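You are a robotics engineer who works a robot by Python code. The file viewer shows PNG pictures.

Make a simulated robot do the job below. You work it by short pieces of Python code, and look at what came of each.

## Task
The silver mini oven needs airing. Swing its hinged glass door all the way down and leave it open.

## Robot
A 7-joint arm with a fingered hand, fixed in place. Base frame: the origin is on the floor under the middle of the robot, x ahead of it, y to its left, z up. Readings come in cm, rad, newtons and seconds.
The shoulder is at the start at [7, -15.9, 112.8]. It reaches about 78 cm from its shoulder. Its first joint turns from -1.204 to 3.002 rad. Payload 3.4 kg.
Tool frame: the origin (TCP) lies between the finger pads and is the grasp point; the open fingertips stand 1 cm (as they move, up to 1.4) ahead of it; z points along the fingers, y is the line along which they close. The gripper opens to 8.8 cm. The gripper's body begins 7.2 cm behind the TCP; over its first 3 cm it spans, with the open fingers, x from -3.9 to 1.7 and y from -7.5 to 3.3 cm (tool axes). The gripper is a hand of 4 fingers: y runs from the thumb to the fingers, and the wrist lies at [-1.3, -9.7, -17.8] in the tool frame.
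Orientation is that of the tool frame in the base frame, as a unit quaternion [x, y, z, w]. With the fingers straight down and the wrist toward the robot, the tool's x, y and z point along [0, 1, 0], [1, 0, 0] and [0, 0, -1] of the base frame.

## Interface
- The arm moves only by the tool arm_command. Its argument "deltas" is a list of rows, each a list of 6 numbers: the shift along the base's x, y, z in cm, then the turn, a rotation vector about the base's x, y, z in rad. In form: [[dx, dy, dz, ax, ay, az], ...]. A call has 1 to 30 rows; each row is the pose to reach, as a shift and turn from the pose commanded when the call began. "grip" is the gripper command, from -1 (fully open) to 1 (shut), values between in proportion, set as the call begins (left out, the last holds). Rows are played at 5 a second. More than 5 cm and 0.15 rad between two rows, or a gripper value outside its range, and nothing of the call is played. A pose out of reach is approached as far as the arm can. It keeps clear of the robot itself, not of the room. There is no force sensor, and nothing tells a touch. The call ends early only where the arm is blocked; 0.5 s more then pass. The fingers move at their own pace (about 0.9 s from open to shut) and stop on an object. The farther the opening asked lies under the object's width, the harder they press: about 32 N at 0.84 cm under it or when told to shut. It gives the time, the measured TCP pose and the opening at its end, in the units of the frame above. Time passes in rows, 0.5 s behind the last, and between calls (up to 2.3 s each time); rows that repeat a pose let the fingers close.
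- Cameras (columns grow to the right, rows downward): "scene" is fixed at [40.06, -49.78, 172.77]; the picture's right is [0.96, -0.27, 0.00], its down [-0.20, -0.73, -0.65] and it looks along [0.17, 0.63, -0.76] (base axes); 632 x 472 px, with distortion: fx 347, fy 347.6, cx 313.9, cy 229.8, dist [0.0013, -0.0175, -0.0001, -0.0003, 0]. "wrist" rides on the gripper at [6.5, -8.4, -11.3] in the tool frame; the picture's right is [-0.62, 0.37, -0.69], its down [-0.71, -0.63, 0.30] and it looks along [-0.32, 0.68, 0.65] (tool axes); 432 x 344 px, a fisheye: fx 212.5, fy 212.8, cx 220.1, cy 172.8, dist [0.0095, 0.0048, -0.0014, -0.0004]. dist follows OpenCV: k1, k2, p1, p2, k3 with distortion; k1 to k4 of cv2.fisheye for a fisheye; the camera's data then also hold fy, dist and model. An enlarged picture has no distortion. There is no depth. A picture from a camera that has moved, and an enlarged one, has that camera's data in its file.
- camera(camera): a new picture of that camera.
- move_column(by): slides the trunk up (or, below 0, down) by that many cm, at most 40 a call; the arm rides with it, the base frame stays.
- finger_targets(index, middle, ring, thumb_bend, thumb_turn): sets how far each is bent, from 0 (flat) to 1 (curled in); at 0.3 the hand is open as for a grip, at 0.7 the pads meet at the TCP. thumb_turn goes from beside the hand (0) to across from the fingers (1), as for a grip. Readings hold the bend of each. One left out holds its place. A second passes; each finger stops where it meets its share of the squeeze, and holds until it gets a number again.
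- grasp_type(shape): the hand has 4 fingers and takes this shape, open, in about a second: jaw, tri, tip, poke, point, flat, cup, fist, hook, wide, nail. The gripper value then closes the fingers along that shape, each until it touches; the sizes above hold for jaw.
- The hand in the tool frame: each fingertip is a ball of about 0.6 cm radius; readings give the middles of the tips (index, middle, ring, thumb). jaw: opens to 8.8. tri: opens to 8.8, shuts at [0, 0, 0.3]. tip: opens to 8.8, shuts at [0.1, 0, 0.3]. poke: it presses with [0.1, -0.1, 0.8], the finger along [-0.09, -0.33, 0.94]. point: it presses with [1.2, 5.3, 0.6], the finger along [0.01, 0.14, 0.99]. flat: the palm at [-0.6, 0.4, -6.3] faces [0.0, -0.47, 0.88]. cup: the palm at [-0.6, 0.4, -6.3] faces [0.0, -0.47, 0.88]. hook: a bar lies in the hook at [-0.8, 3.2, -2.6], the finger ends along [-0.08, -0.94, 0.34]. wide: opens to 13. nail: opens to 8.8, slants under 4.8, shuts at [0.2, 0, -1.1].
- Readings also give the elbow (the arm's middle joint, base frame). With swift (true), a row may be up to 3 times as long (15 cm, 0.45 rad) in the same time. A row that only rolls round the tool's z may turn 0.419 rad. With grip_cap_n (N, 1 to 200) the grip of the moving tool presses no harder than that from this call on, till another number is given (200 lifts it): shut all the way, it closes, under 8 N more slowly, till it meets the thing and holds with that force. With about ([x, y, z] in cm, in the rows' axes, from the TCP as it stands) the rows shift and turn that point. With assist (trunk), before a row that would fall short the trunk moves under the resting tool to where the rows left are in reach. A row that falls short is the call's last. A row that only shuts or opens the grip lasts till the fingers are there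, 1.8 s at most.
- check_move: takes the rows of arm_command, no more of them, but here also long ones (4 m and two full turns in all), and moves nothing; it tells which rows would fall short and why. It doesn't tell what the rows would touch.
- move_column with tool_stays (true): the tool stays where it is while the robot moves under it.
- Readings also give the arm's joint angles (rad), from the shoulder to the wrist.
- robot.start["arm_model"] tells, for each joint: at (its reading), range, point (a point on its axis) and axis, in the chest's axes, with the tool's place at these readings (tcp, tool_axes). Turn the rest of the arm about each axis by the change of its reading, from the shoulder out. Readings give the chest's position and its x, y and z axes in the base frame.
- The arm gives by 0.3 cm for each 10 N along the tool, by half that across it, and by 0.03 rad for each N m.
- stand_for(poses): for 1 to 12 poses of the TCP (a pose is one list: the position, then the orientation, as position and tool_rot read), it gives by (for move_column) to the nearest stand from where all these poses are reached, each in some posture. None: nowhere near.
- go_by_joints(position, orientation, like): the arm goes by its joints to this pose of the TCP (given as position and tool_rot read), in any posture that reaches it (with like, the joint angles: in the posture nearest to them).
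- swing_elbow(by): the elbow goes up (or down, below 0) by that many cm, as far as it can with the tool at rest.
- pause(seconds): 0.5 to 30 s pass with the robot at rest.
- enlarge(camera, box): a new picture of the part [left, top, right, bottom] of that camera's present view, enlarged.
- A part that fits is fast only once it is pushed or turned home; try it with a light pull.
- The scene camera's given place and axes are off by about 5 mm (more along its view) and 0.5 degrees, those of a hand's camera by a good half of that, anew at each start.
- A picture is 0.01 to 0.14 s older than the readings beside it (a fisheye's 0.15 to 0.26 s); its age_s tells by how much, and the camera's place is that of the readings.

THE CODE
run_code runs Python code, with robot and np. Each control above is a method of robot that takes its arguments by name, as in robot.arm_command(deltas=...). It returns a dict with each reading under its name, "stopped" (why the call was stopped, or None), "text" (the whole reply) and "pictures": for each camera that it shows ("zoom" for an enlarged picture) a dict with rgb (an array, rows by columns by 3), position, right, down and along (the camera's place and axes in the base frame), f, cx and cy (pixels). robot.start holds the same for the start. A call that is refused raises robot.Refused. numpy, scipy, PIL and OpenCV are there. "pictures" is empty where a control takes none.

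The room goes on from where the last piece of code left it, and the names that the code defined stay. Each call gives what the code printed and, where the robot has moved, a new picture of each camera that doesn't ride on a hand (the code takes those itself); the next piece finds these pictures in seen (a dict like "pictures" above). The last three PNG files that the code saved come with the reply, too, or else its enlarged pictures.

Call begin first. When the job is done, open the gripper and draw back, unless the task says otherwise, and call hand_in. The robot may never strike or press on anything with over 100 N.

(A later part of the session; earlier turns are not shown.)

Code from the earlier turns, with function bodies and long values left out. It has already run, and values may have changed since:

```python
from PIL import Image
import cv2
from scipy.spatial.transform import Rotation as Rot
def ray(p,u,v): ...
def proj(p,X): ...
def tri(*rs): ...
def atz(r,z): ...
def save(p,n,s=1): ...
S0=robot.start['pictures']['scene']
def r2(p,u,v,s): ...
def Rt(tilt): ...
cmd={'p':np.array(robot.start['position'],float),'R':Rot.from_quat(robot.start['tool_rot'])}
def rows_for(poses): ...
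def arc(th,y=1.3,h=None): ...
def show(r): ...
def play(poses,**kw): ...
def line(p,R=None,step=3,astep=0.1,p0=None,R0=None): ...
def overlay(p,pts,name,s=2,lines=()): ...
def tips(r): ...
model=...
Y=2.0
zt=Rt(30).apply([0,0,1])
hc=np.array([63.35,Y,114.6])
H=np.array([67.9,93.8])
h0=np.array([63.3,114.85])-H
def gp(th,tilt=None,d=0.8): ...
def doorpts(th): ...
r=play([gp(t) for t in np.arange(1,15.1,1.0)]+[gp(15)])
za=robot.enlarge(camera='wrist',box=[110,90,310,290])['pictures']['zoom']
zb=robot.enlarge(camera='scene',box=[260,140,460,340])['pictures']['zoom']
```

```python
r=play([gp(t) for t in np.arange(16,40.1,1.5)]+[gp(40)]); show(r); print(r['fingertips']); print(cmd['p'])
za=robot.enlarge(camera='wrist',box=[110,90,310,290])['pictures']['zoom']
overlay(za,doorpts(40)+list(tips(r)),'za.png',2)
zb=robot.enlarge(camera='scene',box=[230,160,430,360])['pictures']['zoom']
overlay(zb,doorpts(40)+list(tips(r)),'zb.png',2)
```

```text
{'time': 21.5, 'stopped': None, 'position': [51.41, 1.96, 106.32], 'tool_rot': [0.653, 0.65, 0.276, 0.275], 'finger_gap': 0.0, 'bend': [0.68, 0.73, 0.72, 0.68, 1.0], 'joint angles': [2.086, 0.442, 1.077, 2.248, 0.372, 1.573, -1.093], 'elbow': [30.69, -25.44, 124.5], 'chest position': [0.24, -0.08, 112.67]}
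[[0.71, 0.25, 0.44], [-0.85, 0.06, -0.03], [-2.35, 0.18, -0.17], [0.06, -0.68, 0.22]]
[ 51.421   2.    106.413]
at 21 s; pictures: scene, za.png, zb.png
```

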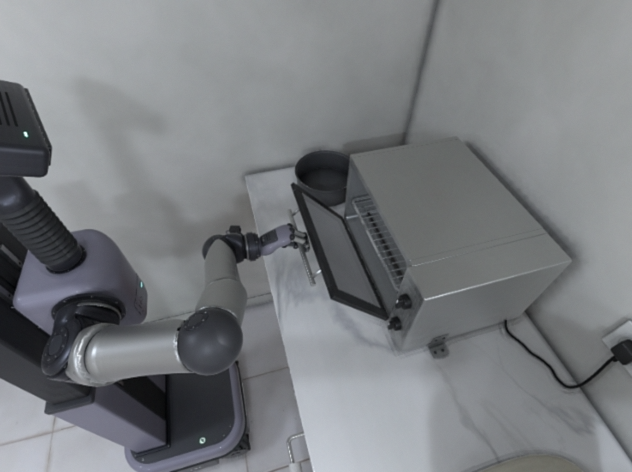

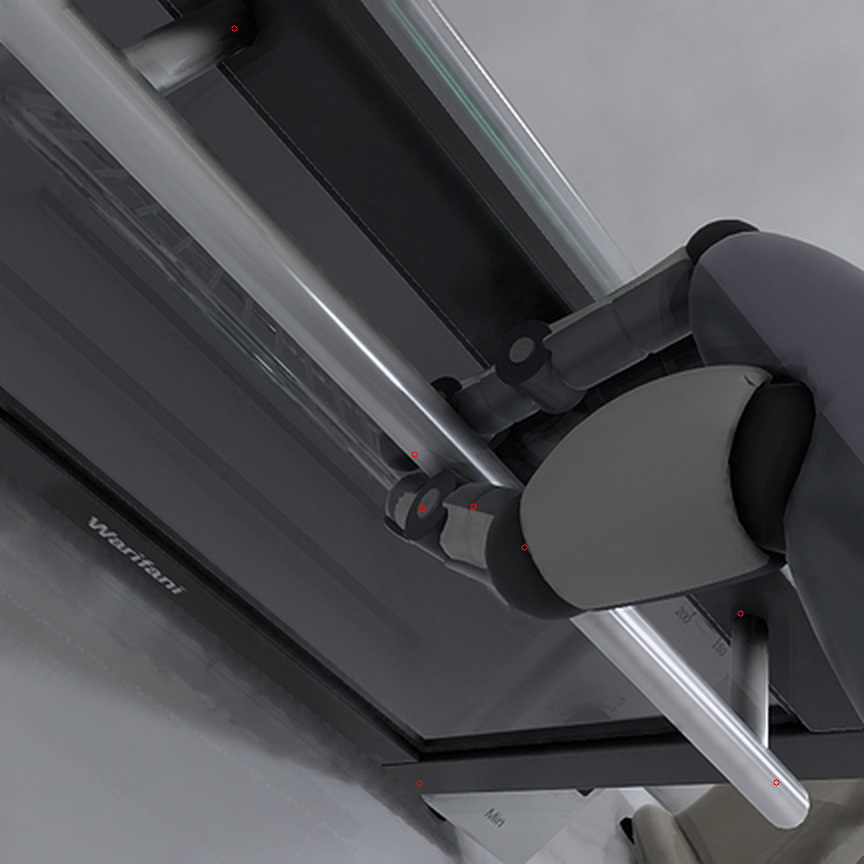

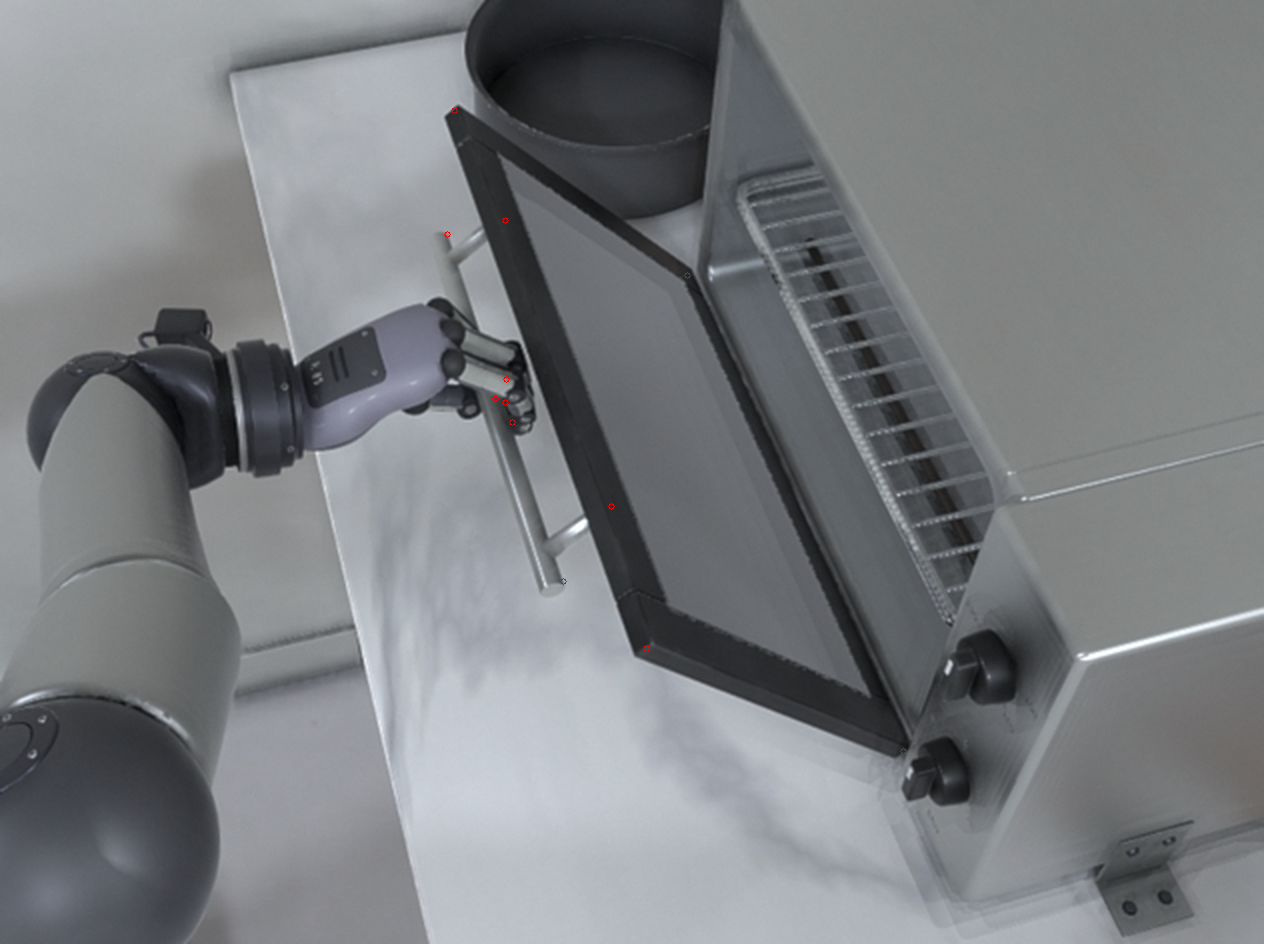

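```python
def aty(r,y):
    o,d=r; return o+d*(y-o[1])/d[1]
A0=np.array([[67.6,116.43],[63.707,114.6],[67.478,116.435]])
A1=np.array([aty(r2(zb,637,656,2),-16.93),aty(r2(zb,552,589,2),-10.42),aty(r2(zb,445,117,2),18.6)])[:,[0,2]]
print(A1, aty(r2(zb,902,757,2),-16.9), aty(r2(zb,910,745,2),-16.9))
from scipy.optimize import least_squares
def rot2(v,t): return np.array([v[...,0]*np.cos(t)-v[...,1]*np.sin(t), v[...,0]*np.sin(t)+v[...,1]*np.cos(t)]).T
f=lambda q:(q[:2]+rot2(A0-q[:2],q[2])-A1).ravel()
s=least_squares(f,[68,93.8,0.7]); print(s.x,np.degrees(s.x[2]),s.fun)
for hz in (93.1,93.5,94):
  for hx in (67.5,68,68.5):
    s=least_squares(lambda q:f(np.array([hx,hz,q[0]])),[0.7]); print(hx,hz,np.degrees(s.x),np.round(s.cost,3))
r=robot.check_move(deltas=rows_for([gp(t,46+(t-40)*0.8) for t in range(45,81,5)])); print(r['text'])
```

```text
[[ 52.755 110.512]
 [ 50.772 106.578]
 [ 52.512 110.48 ]] [ 68.084 -16.9    92.563] [ 68.318 -16.9    93.815]
[68.503 92.382  0.681] 38.98999478477737 [-0.084 -0.007  0.024  0.055  0.06  -0.048]
67.5 93.1 [40.772] 0.283
68 93.1 [40.43] 0.029
68.5 93.1 [40.064] 0.074
67.5 93.5 [41.431] 0.164
68 93.5 [41.067] 0.017
68.5 93.5 [40.679] 0.173
67.5 94 [42.278] 0.069
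68 94 [41.885] 0.064
68.5 94 [41.467] 0.368
every row is in reach
fingertips at the last pose, as now bent (base frame): [[47.6, 2.7, 93.0], [47.2, 1.2, 92.8], [47.1, -0.3, 93.0], [47.2, 2.1, 92.1]]
at 21 s; pictures: scene
```

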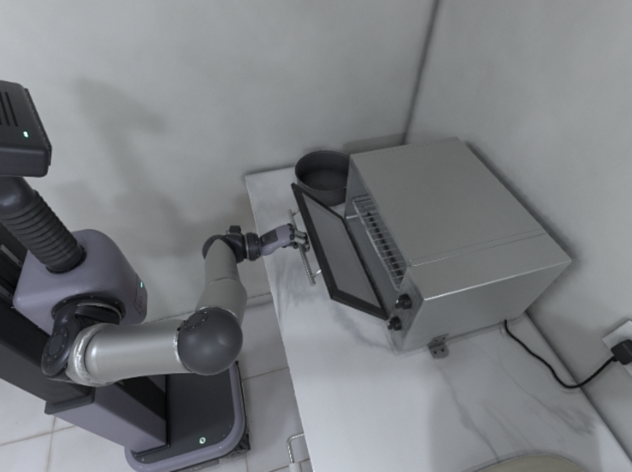

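```python
Hs=np.array([68.0,93.15])
def doorpts(th):
    out=[]
    for m in model:
        v=Hs+rot2(np.array([m[0],m[2]])-Hs,np.radians(th)); out.append([v[0],m[1],v[1]])
    return out
H=np.array([67.75,93.35]); h0=np.array([63.3,114.85])-H
tl=lambda t:46+(t-40)*0.85
print(gp(40,46)[0],cmd['p'])
r=play([gp(t,tl(t)) for t in np.arange(40,58.1,1.2)]+[gp(58,tl(58))]); show(r); print(r['fingertips']); print(cmd['p'])
za=robot.enlarge(camera='wrist',box=[110,90,310,290])['pictures']['zoom']
overlay(za,doorpts(58)+list(tips(r)),'za.png',2)
zb=robot.enlarge(camera='scene',box=[220,170,420,370])['pictures']['zoom']
overlay(zb,doorpts(58)+list(tips(r)),'zb.png',2)
```

```text
[ 51.097   2.    106.404] [ 51.421   2.    106.413]
{'time': 25.1, 'stopped': None, 'position': [48.04, 2.04, 100.51], 'tool_rot': [0.61, 0.608, 0.359, 0.36], 'finger_gap': 0.0, 'bend': [0.69, 0.73, 0.72, 0.69, 1.0], 'joint angles': [1.902, 0.248, 0.845, 2.281, -0.017, 1.974, -0.878], 'elbow': [33.63, -20.86, 119.72], 'chest position': [0.28, 0.04, 112.53]}
[[0.41, 0.36, 0.34], [-0.85, 0.06, -0.03], [-2.35, 0.18, -0.17], [0.07, -0.7, 0.17]]
[ 47.861   2.    100.585]
at 25 s; pictures: scene, za.png, zb.png
```

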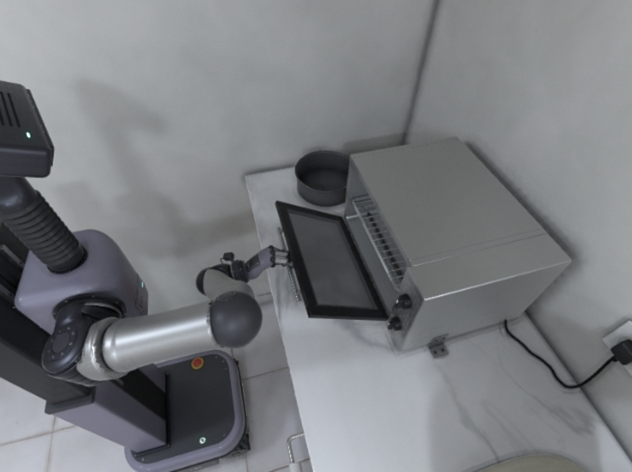

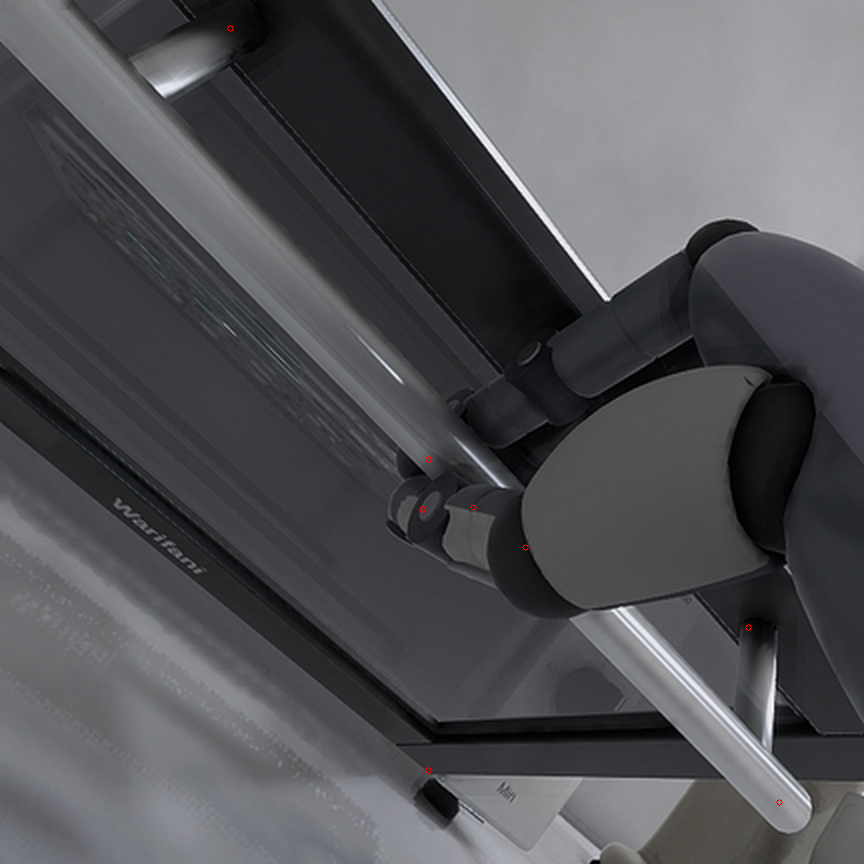

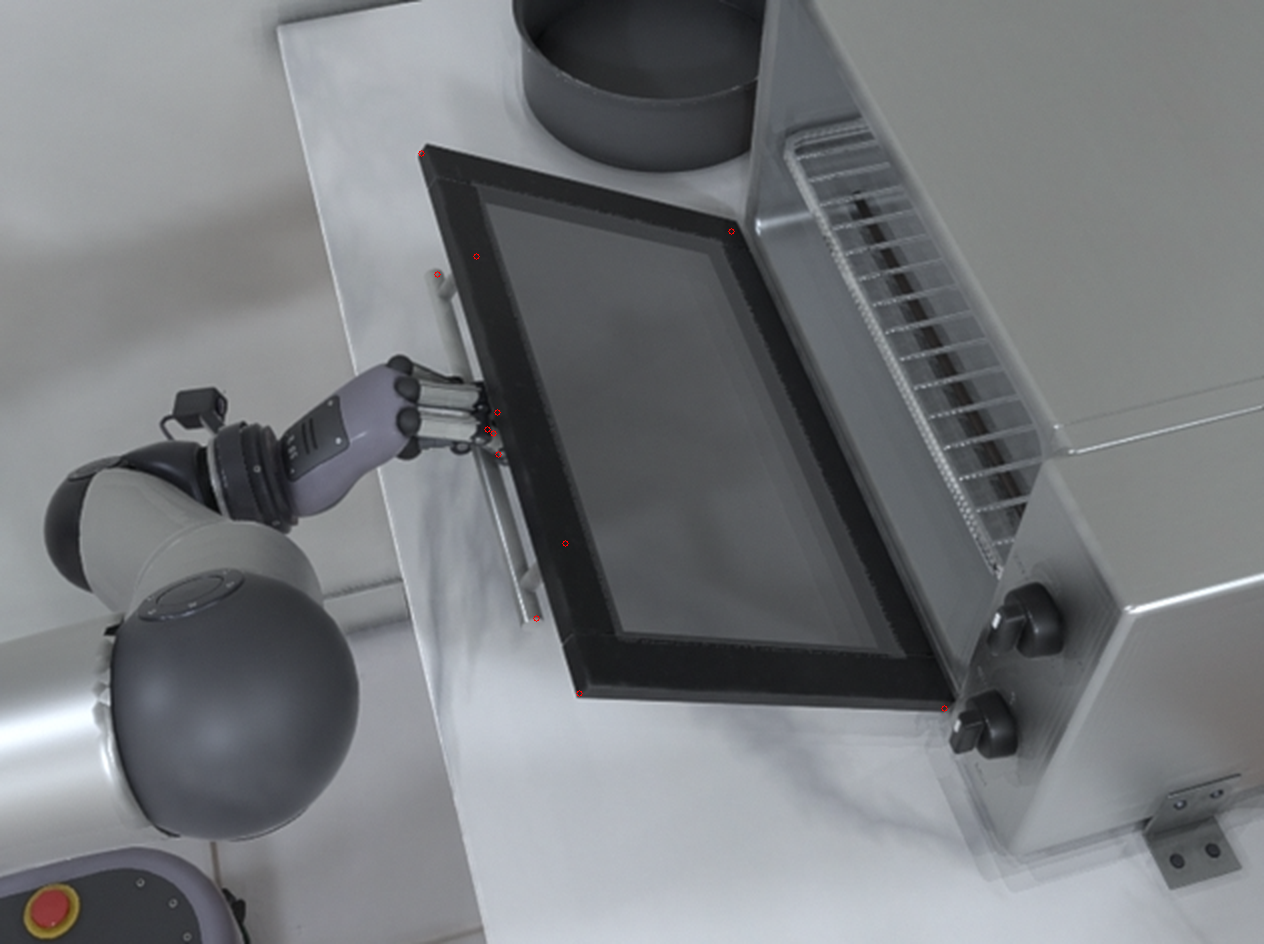

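```python
r=play([(cmd['p'],cmd['R'])]*4,grip=0.75); show(r); print(r['fingertips'])
r=play([(cmd['p'],cmd['R'])]*4,grip=0.55); show(r); print(r['fingertips'])
r=robot.pause(seconds=1.5)
za=robot.enlarge(camera='wrist',box=[110,90,310,290])['pictures']['zoom']
overlay(za,doorpts(58)+list(tips(r)),'za.png',2)
zb=robot.enlarge(camera='scene',box=[220,170,420,370])['pictures']['zoom']
overlay(zb,doorpts(58)+list(tips(r)),'zb.png',2)
```

```text
{'time': 27.9, 'stopped': None, 'position': [47.92, 1.99, 100.64], 'tool_rot': [0.609, 0.608, 0.359, 0.361], 'finger_gap': 0.94, 'bend': [0.64, 0.66, 0.65, 0.66, 1.0], 'joint angles': [1.902, 0.244, 0.845, 2.281, -0.017, 1.976, -0.88], 'elbow': [33.93, -20.39, 119.68], 'chest position': [0.02, -0.02, 112.55]}
[[0.5, 1.16, 0.38], [-0.97, 1.13, 0.32], [-2.41, 1.28, -0.03], [0.0, -1.17, 0.26]]
{'time': 29.6, 'stopped': None, 'position': [47.91, 1.98, 100.65], 'tool_rot': [0.61, 0.608, 0.358, 0.36], 'finger_gap': 1.79, 'bend': [0.61, 0.61, 0.61, 0.62, 1.0], 'joint angles': [1.902, 0.244, 0.845, 2.281, -0.017, 1.976, -0.88], 'elbow': [33.93, -20.39, 119.68], 'chest position': [0.01, -0.02, 112.55]}
[[0.48, 1.45, 0.36], [-0.92, 1.59, 0.29], [-2.3, 1.68, 0.01], [-0.1, -1.64, 0.3]]
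at 31 s; pictures: scene, za.png, zb.png
```

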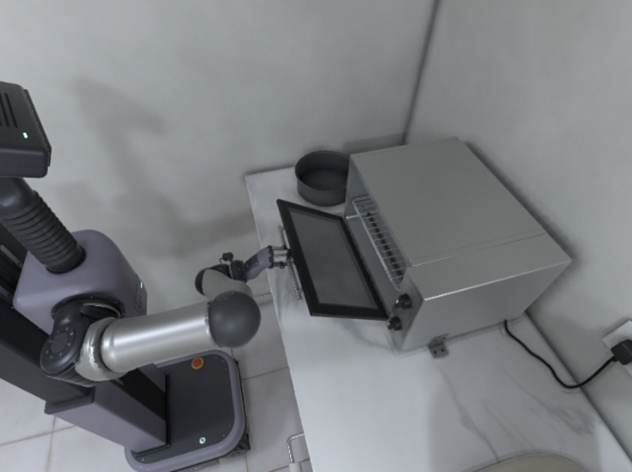

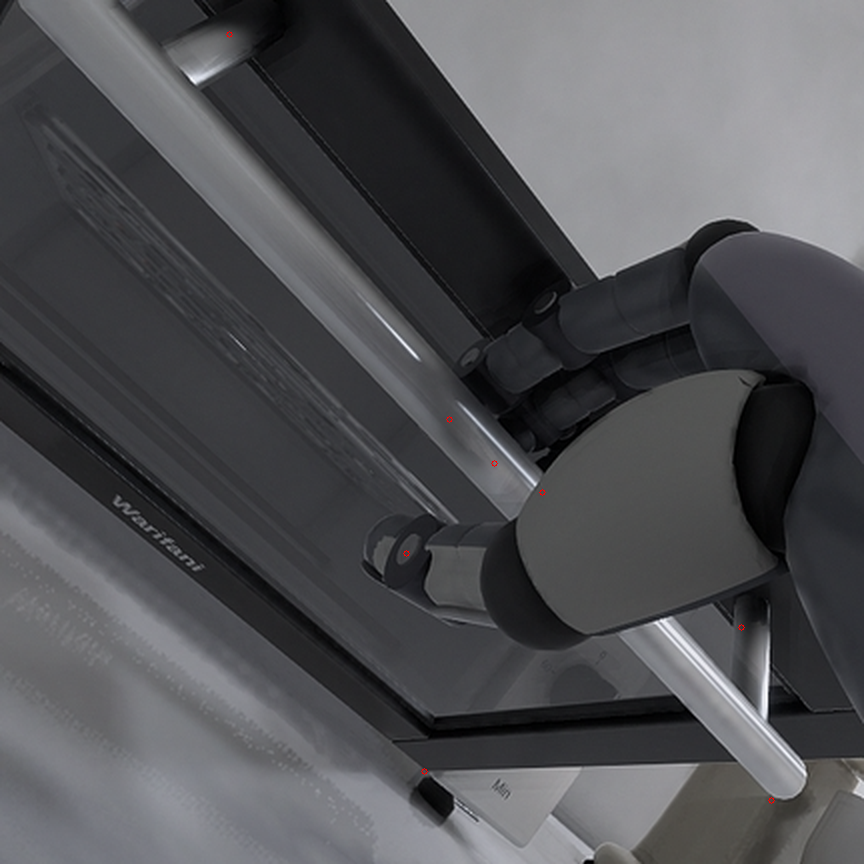

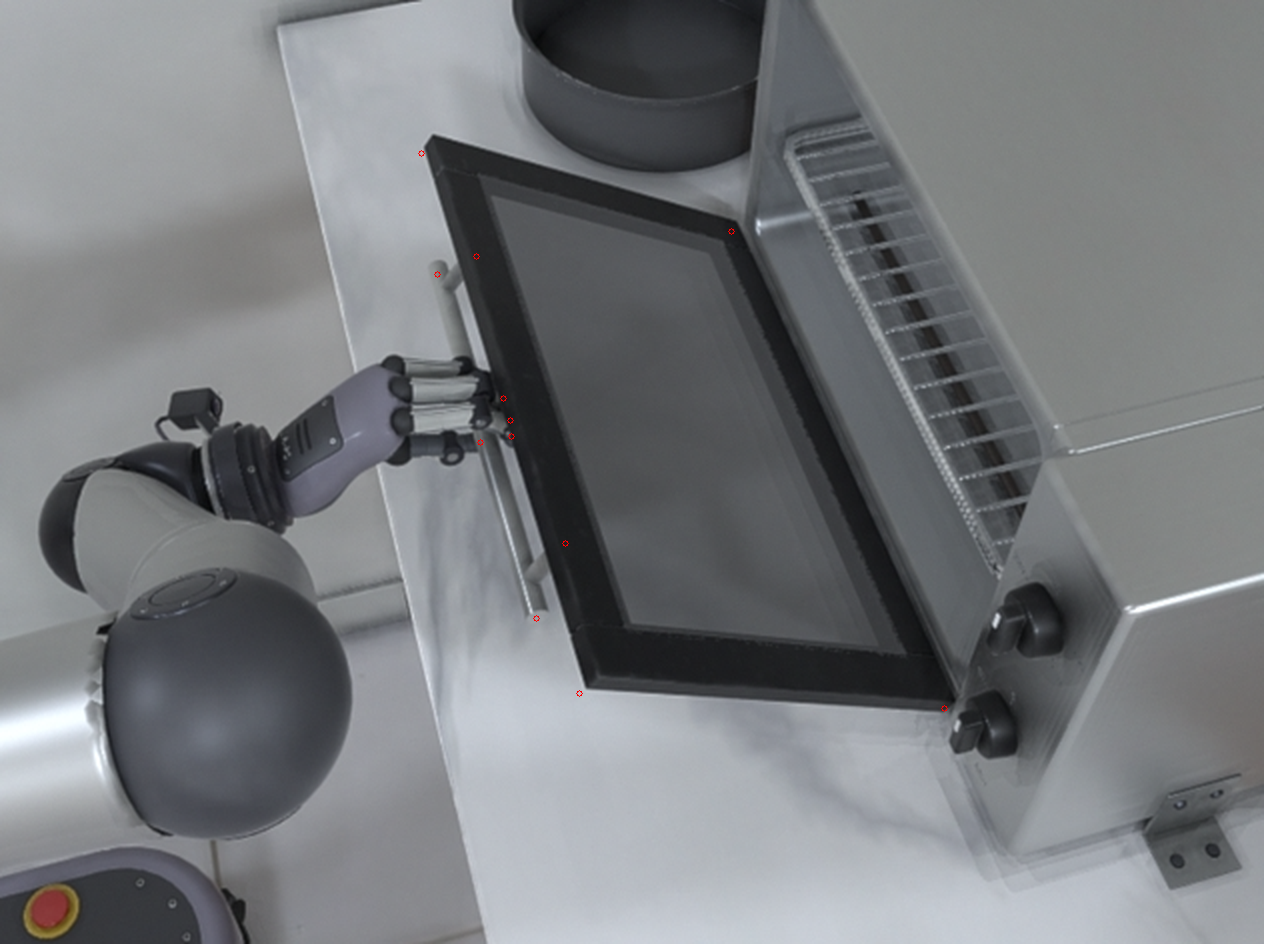

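```python
za=robot.enlarge(camera='wrist',box=[190,140,270,220])['pictures']['zoom']
im=za['rgb'].astype(float); im=np.clip((im/255)**0.7*330-20,0,255).astype(np.uint8)
Image.fromarray(im).resize((864,864),Image.LANCZOS).save('za.png')
zb=robot.enlarge(camera='scene',box=[255,235,315,285])['pictures']['zoom']
save(zb,'zb.png',1.5)
```

```text
at 31 s; pictures: za.png, zb.png
```

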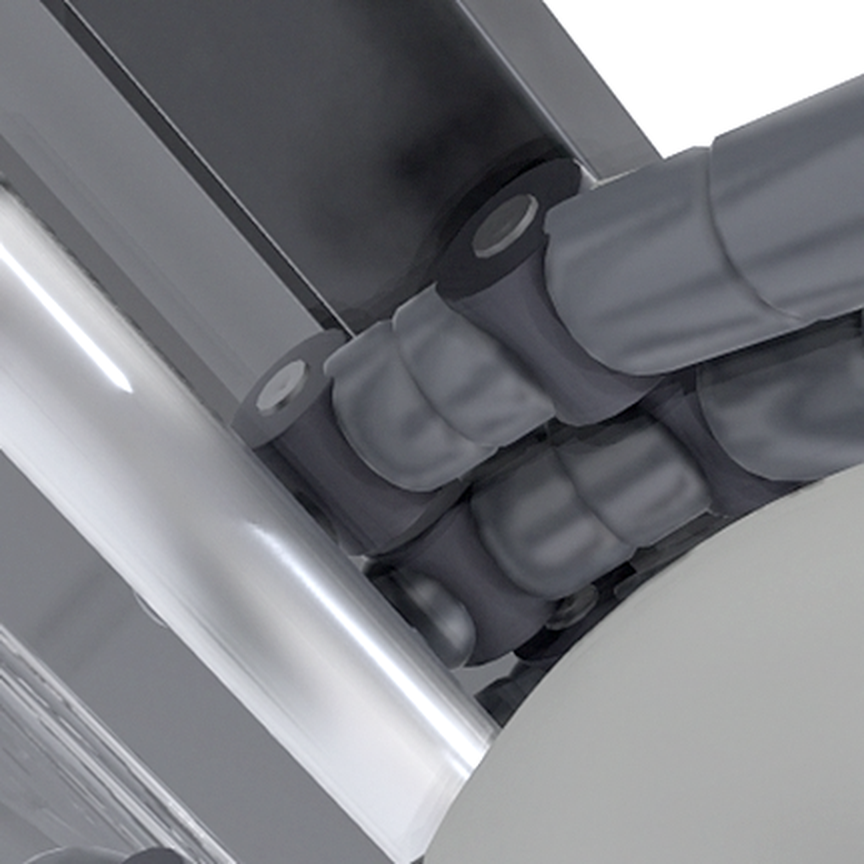

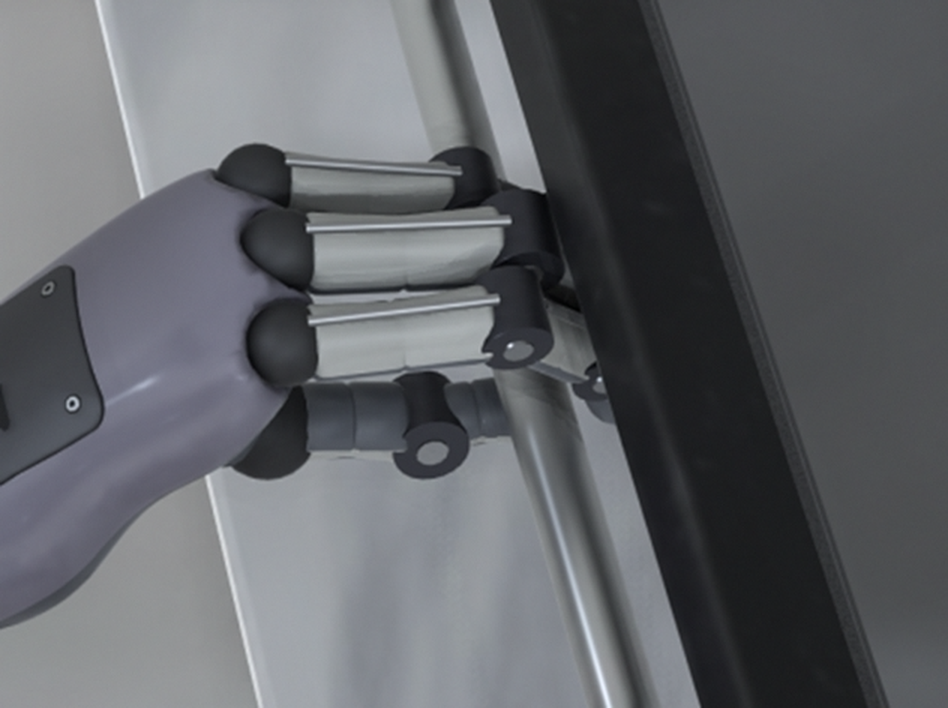

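```python
za=robot.enlarge(camera='wrist',box=[110,90,310,290])['pictures']['zoom']
P=np.array(r['position']);Rr=Rot.from_quat(r['tool_rot'])
for yy in (-10.0,-10.4,-10.8):
    X=aty(r2(za,789,780,2),yy); print(X,Rr.inv().apply(X-P))
# plane of bar centre line
o,d1=r2(za,789,780,2); o,d2=r2(za,70,10,2)
n=np.cross(d1,d2); n/=np.linalg.norm(n); print(n)
def door_angle(box=(230,170,430,370),save_as=None):
    zb=robot.enlarge(camera='scene',box=list(box))['pictures']['zoom']
    g=cv2.GaussianBlur(zb['rgb'].astype(float).mean(2),(0,0),0.8)
    from scipy.ndimage import map_coordinates
    best=[]
    for th in np.arange(30,95,0.1):
        # far side edge of the door's inner face
        zs=np.linspace(103,115,25)
        v=Hs+rot2(np.stack([np.full(25,68.5),zs],1)-Hs,np.radians(th))
        uv=proj(zb,np.stack([v[:,0],np.full(25,18.55),v[:,1]],1))
        a=map_coordinates(g,[uv[:,1]-1.2,uv[:,0]],order=1); b=map_coordinates(g,[uv[:,1]+1.2,uv[:,0]],order=1)
        best.append(((a-b).mean(),th))
    sc,th=max(best)
    if save_as: overlay(zb,doorpts(th),save_as,2)
    return round(th,1),round(sc,1)
print(door_angle())
```

```text
[ 47.137 -10.    101.466] [-11.995   0.357  -1.029]
[ 47.421 -10.4   101.526] [-12.394   0.547  -0.807]
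[ 47.705 -10.8   101.586] [-12.793   0.737  -0.585]
[-0.199  0.005  0.98 ]
(np.float64(56.7), np.float64(81.3))
at 31 s; pictures: 052_zoom.png, 053_zoom.png
```

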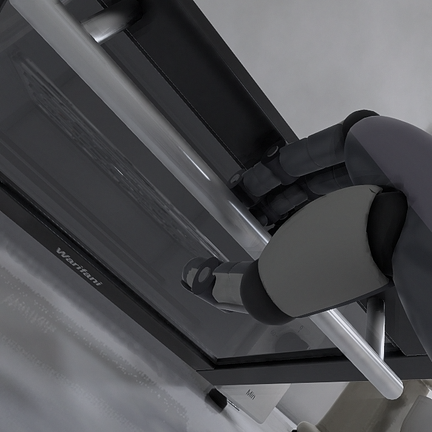

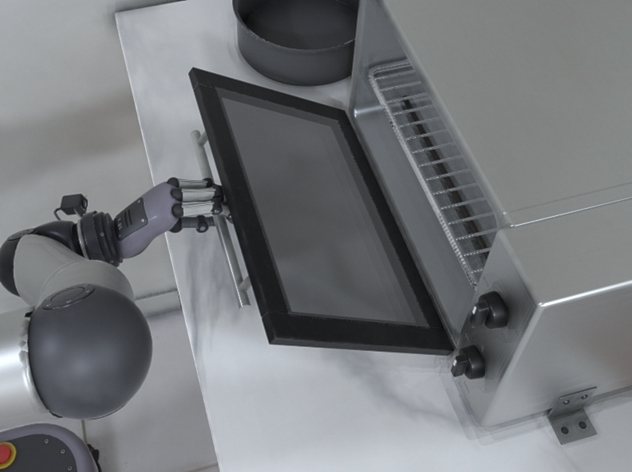

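```python
Rg=cmd['R']; p0=cmd['p'].copy()
ty=Rg.apply([0,1,0]); tz=Rg.apply([0,0,1])
for dy,dz in [(0,-0.5),(-0.6,-0.5),(-0.3,-0.5),(0,-0.5),(0.3,-0.5),(0.6,-0.5),(0.3,-0.5),(0,-0.5)]:
    r=play([(p0+ty*dy+tz*dz,Rg)]*3)
    print(dy,dz,Rg.inv().apply(np.array(r['position'])-p0),door_angle(),r['bend'])
za=robot.enlarge(camera='wrist',box=[190,140,270,220])['pictures']['zoom']
im=za['rgb'].astype(float); im=np.clip((im/255)**0.7*330-20,0,255).astype(np.uint8)
Image.fromarray(im).resize((864,864),Image.LANCZOS).save('za.png')
zb=robot.enlarge(camera='scene',box=[255,235,315,285])['pictures']['zoom']
save(zb,'zb.png',1.5)
```

```text
0 -0.5 [ 0.09   0.096 -0.521] (np.float64(57.2), np.float64(82.0)) [0.61, 0.61, 0.61, 0.62, 1.0]
-0.6 -0.5 [ 0.13  -0.659 -0.506] (np.float64(58.8), np.float64(84.5)) [0.61, 0.61, 0.61, 0.62, 1.0]
-0.3 -0.5 [ 0.15  -0.238 -0.486] (np.float64(58.2), np.float64(83.6)) [0.61, 0.62, 0.61, 0.62, 1.0]
0 -0.5 [ 0.09   0.121 -0.58 ] (np.float64(57.4), np.float64(81.7)) [0.61, 0.6, 0.61, 0.62, 1.0]
0.3 -0.5 [-0.03   0.348 -0.374] (np.float64(56.7), np.float64(81.4)) [0.61, 0.61, 0.61, 0.62, 1.0]
0.6 -0.5 [ 0.12   0.527 -0.506] (np.float64(56.2), np.float64(79.8)) [0.61, 0.62, 0.61, 0.62, 1.0]
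0.3 -0.5 [ 0.07   0.287 -0.443] (np.float64(56.7), np.float64(80.9)) [0.61, 0.61, 0.61, 0.62, 1.0]
0 -0.5 [-0.05   0.087 -0.538] (np.float64(57.6), np.float64(82.9)) [0.61, 0.61, 0.61, 0.62, 1.0]
at 38 s; pictures: scene, za.png, zb.png
```

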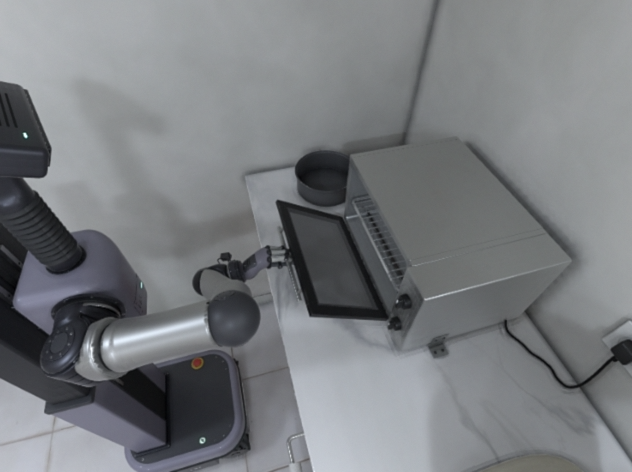

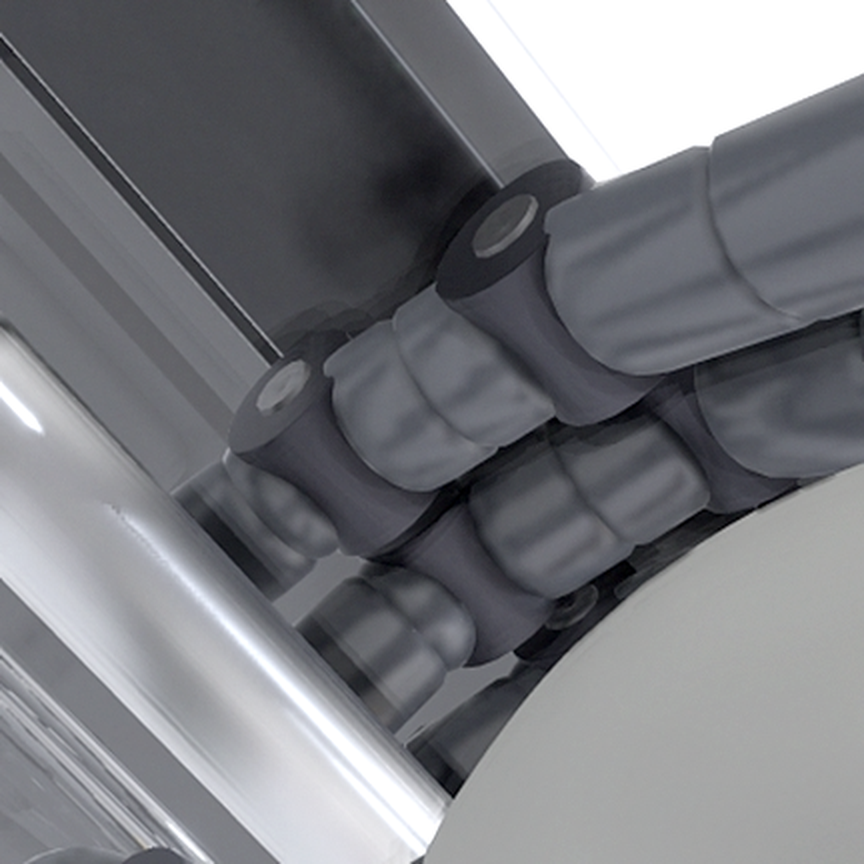

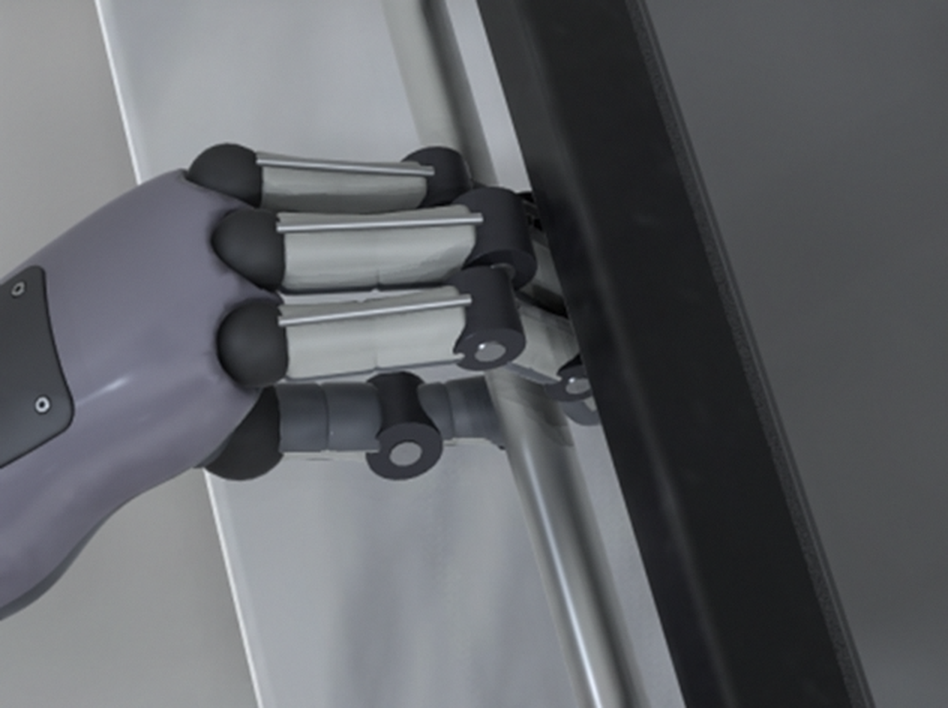

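```python
r=play([(p0,Rg)]*2)
r=play([(p0,Rg)]*3,grip=0.75); print(r['bend'],r['finger_gap'],door_angle())
tl2=lambda t:61.3+(t-58)*0.8
ps=[gp(t,tl2(t),d=0.85) for t in np.arange(59,68.1,1.0)]
print(robot.check_move(deltas=rows_for(ps))['text'])
r=play(ps+[ps[-1]]); show(r); print(cmd['p'],tips(r))
print(door_angle(box=(220,170,420,370),save_as='zb.png'))
W=robot.camera(camera='wrist')['pictures']['wrist']; save(W,'w.png',2)
```

```text
[0.68, 0.67, 0.68, 0.68, 1.0] 0.61 (np.float64(57.5), np.float64(82.0))
every row is in reach
fingertips at the last pose, as now bent (base frame): [[47.5, 2.5, 97.6], [47.6, 1.1, 97.8], [47.2, -0.4, 97.8], [46.9, 2.0, 96.3]]
{'time': 42.8, 'stopped': None, 'position': [46.92, 2.06, 97.13], 'tool_rot': [0.584, 0.58, 0.402, 0.402], 'finger_gap': 1.13, 'bend': [0.65, 0.65, 0.65, 0.65, 1.0], 'joint angles': [1.487, 0.377, 0.97, 2.182, -0.576, 2.023, -1.196], 'elbow': [33.52, -23.91, 108.33], 'chest position': [-0.02, -0.01, 111.9]}
[46.944  2.    96.978] [[47.542  2.534 98.062]
 [47.545  1.134 98.054]
 [47.306 -0.245 98.256]
 [46.669  2.045 95.931]]
(np.float64(67.3), np.float64(91.7))
at 43 s; pictures: scene, zb.png, w.png
```

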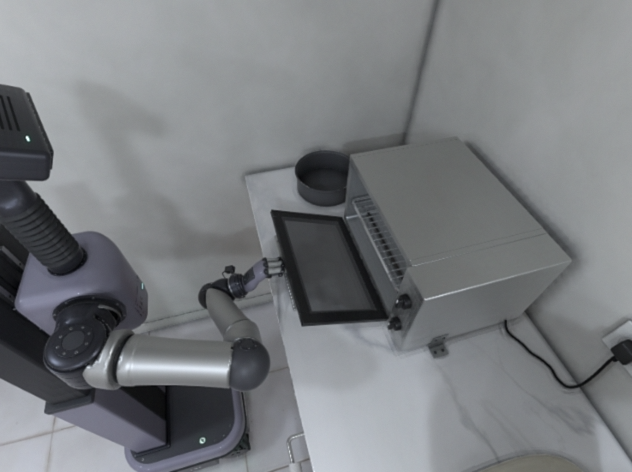

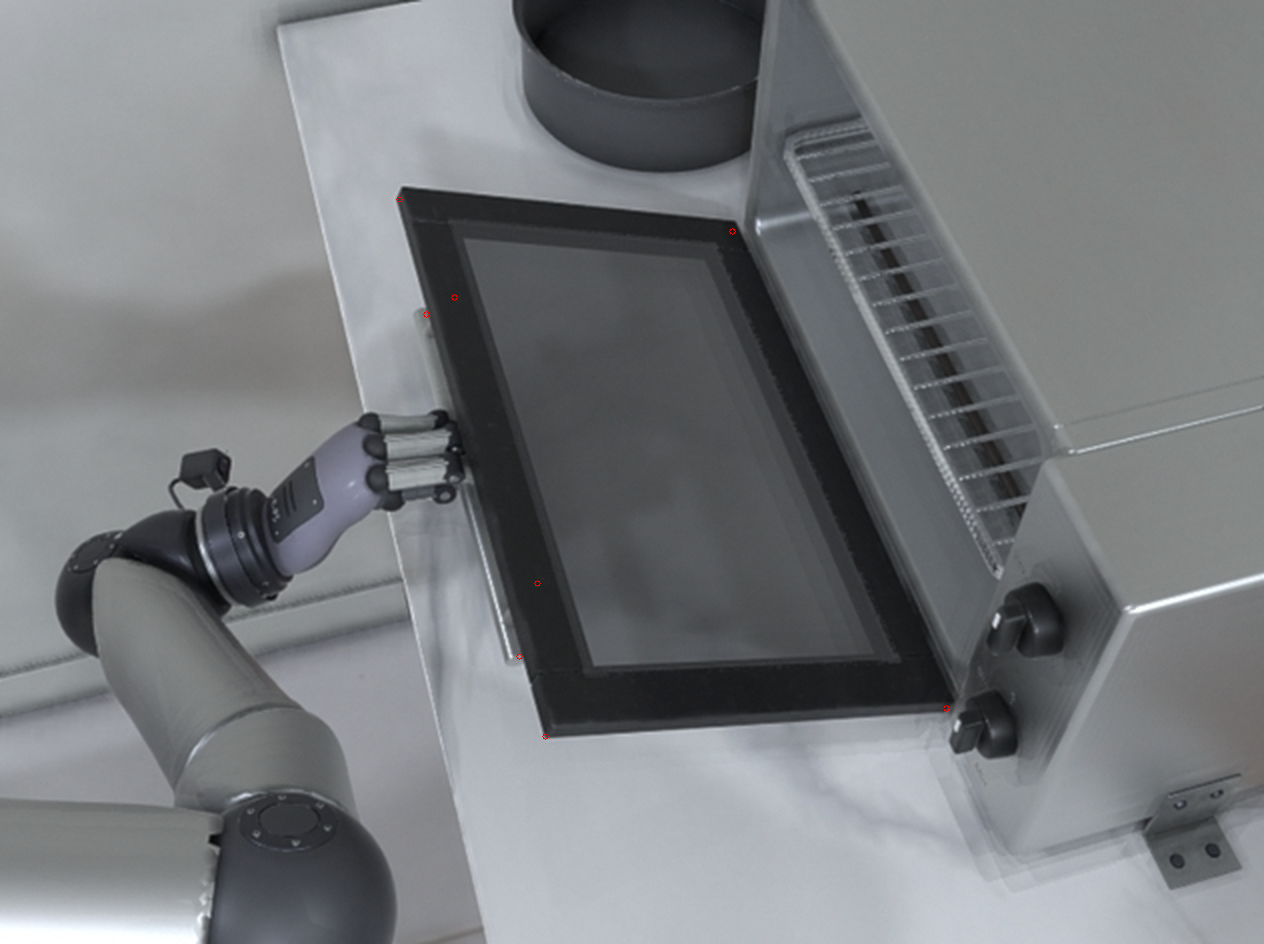

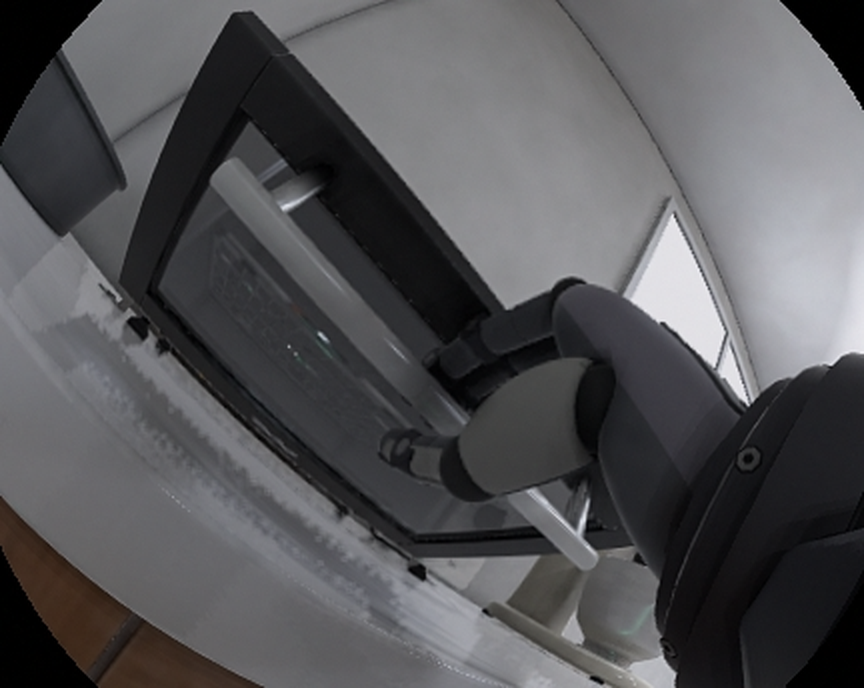

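```python
am=robot.start['arm_model']
def fk(q,chest):
    pts=[np.array(p,float) for p in am['point']]+[np.array(am['tcp'],float)]
    ax=[np.array(a,float)/np.linalg.norm(a) for a in am['axis']]
    R=Rot.from_matrix(np.array(am['tool_axes']).T)
    for i in range(7):
        Ri=Rot.from_rotvec(ax[i]*(q[i]-am['at'][i]))
        for j in range(i+1,8):
            pts[j]=pts[i]+Ri.apply(pts[j]-pts[i])
            if j<7: ax[j]=Ri.apply(ax[j])
        R=Ri*R
    return [p+chest for p in pts],R
pts,R=fk(r['joint angles'],np.array(r['chest position'])); print(pts[3],pts[5],pts[7],R.as_quat())
def ik(pose,chest,q0,j,val):
    def f(q):
        pts,R=fk(q,chest)
        return np.r_[pts[7]-pose[0],20*(R*pose[1].inv()).as_rotvec(),20*(q[j]-val)]
    s=least_squares(f,q0); pts,R=fk(s.x,chest)
    return s.x,pts[3],pts[5],round(s.cost,3)
for cz in (112,102,92,82):
    for th in (68,75,83):
        print(cz,th,ik(gp(th,tl2(th)),np.array([0,0,cz]),r['joint angles'],5,2.0))
zc=robot.enlarge(camera='wrist',box=[0,130,220,344])['pictures']['zoom']; save(zc,'zc.png',2)
```

```text
[ 33.628 -23.982 108.076] [26.789  0.94  94.135] [46.848  2.108 96.951] [0.583 0.58  0.402 0.403]
112 68 (array([ 1.463,  0.4  ,  0.99 ,  2.185, -0.605,  2.   , -1.22 ]), array([ 33.37 , -24.566, 107.601]), array([26.838,  0.74 , 94.218]), np.float64(0.0))
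112 75 (array([ 1.315,  0.395,  0.984,  2.066, -0.824,  2.   , -1.237]), array([ 32.467, -24.434, 103.742]), array([26.911,  0.74 , 89.686]), np.float64(0.0))
112 83 (array([ 1.182,  0.368,  0.977,  1.89 , -1.006,  2.   , -1.199]), array([ 31.341, -23.725, 100.35 ]), array([27.616,  0.74 , 84.545]), np.float64(0.0))
102 68 (array([ 1.811,  0.417,  1.065,  2.363, -0.261,  2.   , -1.209]), array([ 33.15 , -24.922, 107.016]), array([26.838,  0.74 , 94.218]), np.float64(0.0))
102 75 (array([ 1.569,  0.449,  1.09 ,  2.296, -0.606,  2.   , -1.343]), array([ 33.299, -25.728, 100.679]), array([26.911,  0.74 , 89.686]), np.float64(0.0))
102 83 (array([ 1.424,  0.436,  1.047,  2.172, -0.856,  2.   , -1.344]), array([ 32.915, -25.427,  96.767]), array([27.616,  0.74 , 84.545]), np.float64(0.0))
92 68 (array([ 1.968,  0.464,  1.331,  2.391, -0.   ,  1.963, -1.358]), array([ 31.468, -25.911, 101.575]), array([26.311,  1.907, 93.719]), np.float64(0.937))
92 75 (array([ 2.168,  0.352,  1.008,  2.4  , -0.   ,  1.996, -1.046]), array([ 30.259, -23.248, 106.002]), array([26.861,  0.857, 89.583]), np.float64(0.013))
92 83 (array([ 1.748,  0.46 ,  1.13 ,  2.344, -0.533,  2.   , -1.366]), array([ 33.012, -25.981,  95.455]), array([27.616,  0.74 , 84.545]), np.float64(0.0))
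82 68 (array([ 1.713,  0.41 ,  1.936,  2.277, -0.   ,  1.929, -1.907]), array([ 33.299, -24.584,  86.832]), array([25.721,  2.75 , 94.422]), np.float64(3.063))
82 75 (array([ 1.978,  0.477,  1.531,  2.344, -0.   ,  1.942, -1.538]), array([ 31.069, -26.169,  92.288]), array([26.109,  2.602, 89.15 ]), np.float64(2.275))
82 83 (array([ 2.259,  0.391,  1.101,  2.37 , -0.   ,  1.972, -1.14 ]), array([ 28.549, -24.178,  98.069]), array([27.363,  1.532, 83.935]), np.float64(0.533))
at 43 s; pictures: zc.png
```

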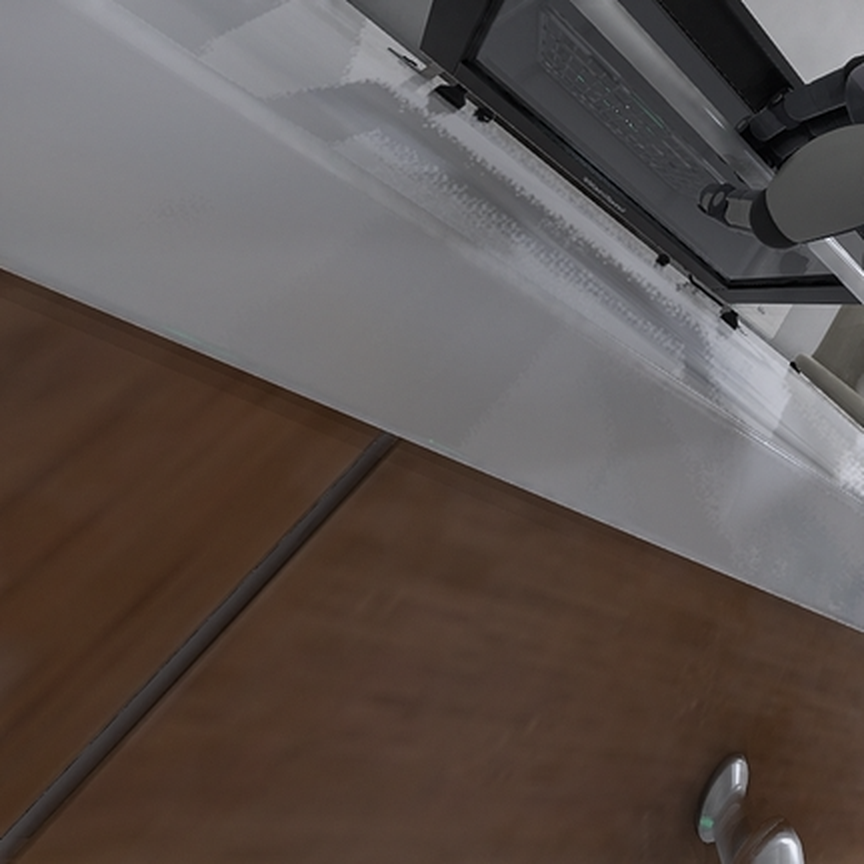

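```python
def xz_int(ra,rb):
    A=np.array([ra[1][[0,2]],-rb[1][[0,2]]]).T
    t=np.linalg.solve(A,(rb[0]-ra[0])[[0,2]]); return (ra[0]+t[0]*ra[1])[[0,2]]
print(zc['position'])
for uv in [(90,5),(300,145),(770,442)]:
    print(xz_int(r2(zc,*uv,2),ray(S0,281,335)),xz_int(r2(zc,*uv,2),ray(S0,245,176)))
zb=robot.enlarge(camera='scene',box=[220,170,420,370])['pictures']['zoom']
print(xz_int(r2(zc,300,145,2),r2(zb,340,310,2)),xz_int(r2(zc,300,145,2),r2(zb,455,810,2)))
p0=cmd['p'].copy();Rg=cmd['R'];ty=Rg.apply([0,1,0]); tz=Rg.apply([0,0,1])
print(door_angle())
r=play([(p0-tz*0.3,Rg)]*3);print(door_angle())
r=play([(cmd['p'],Rg)]*4,grip=0.58);print(door_angle(),r['fingertips'])
r=play([(p0-tz*0.3+ty*0.4,Rg)]*3);print(door_angle())
r=play([(p0-tz*0.3,Rg)]*3);print(door_angle())
```

```text
[33.39  8.55 93.16]
[41.857 90.901] [41.75 90.93]
[41.857 90.881] [41.751 90.909]
[41.852 91.095] [41.746 91.121]
[41.726 90.916] [41.882 90.874]
(np.float64(67.2), np.float64(91.9))
(np.float64(67.4), np.float64(92.0))
(np.float64(66.8), np.float64(92.0)) [[0.44, 1.51, 0.3], [-0.96, 1.65, 0.39], [-2.33, 1.57, -0.03], [-0.04, -1.62, 0.25]]
(np.float64(66.0), np.float64(91.6))
(np.float64(66.8), np.float64(92.0))
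at 47 s; pictures: scene, 087_zoom.png, 089_zoom.png, 091_zoom.png
```

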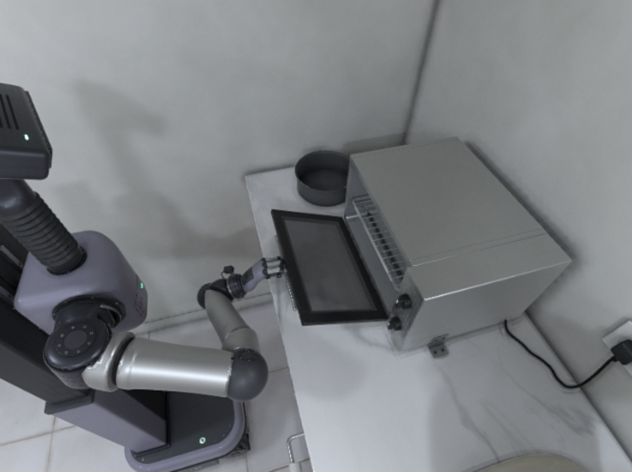

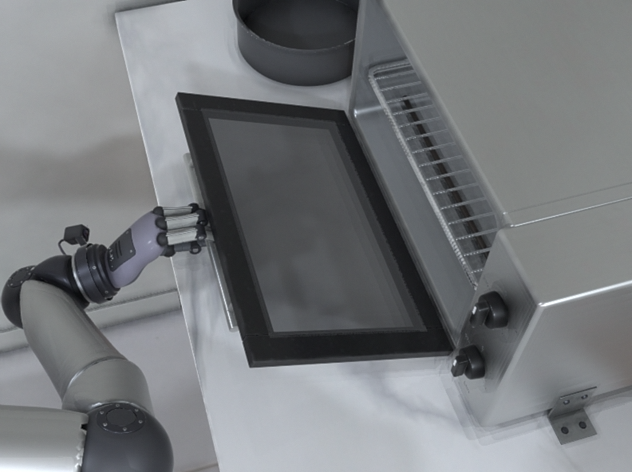

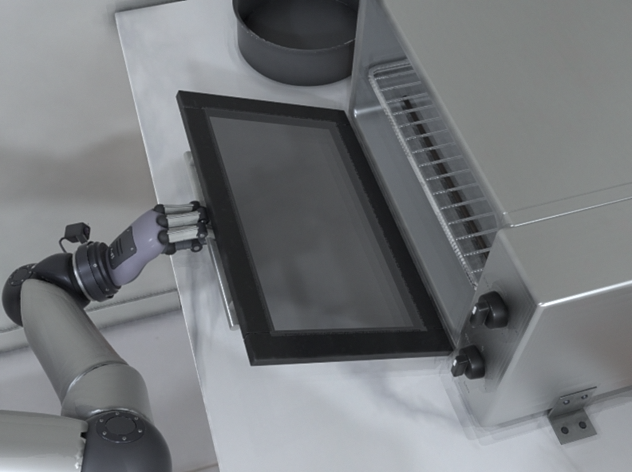

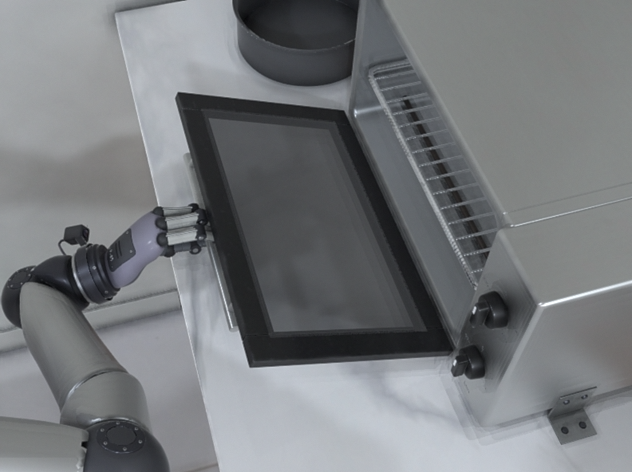

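```python
r=play([(p0,Rg)]*2)
r=play([(p0,Rg)]*3,grip=0.75); print(r['bend'],door_angle())
r=robot.finger_targets(thumb_bend=0.48); print(r['bend'],r['fingertips'],tips(r)[3])
r=robot.finger_targets(thumb_turn=0.75); print(r['bend'],r['fingertips'],tips(r)[3])
print(door_angle())
W=robot.camera(camera='wrist')['pictures']['wrist']; save(W,'w.png',2)
```

```text
[0.66, 0.67, 0.66, 0.66, 1.0] (np.float64(67.5), np.float64(92.9))
[0.65, 0.65, 0.65, 0.52, 1.0] [[0.49, 1.12, 0.43], [-0.91, 1.24, 0.38], [-2.29, 1.25, 0.03], [-0.19, -3.0, 0.25]] [46.092  1.832 94.075]
[0.65, 0.64, 0.65, 0.55, 0.84] [[0.49, 1.12, 0.43], [-0.91, 1.24, 0.38], [-2.29, 1.25, 0.03], [2.17, -3.22, 0.08]] [45.861  4.196 93.95 ]
(np.float64(67.1), np.float64(92.5))
at 52 s; pictures: scene, w.png
```

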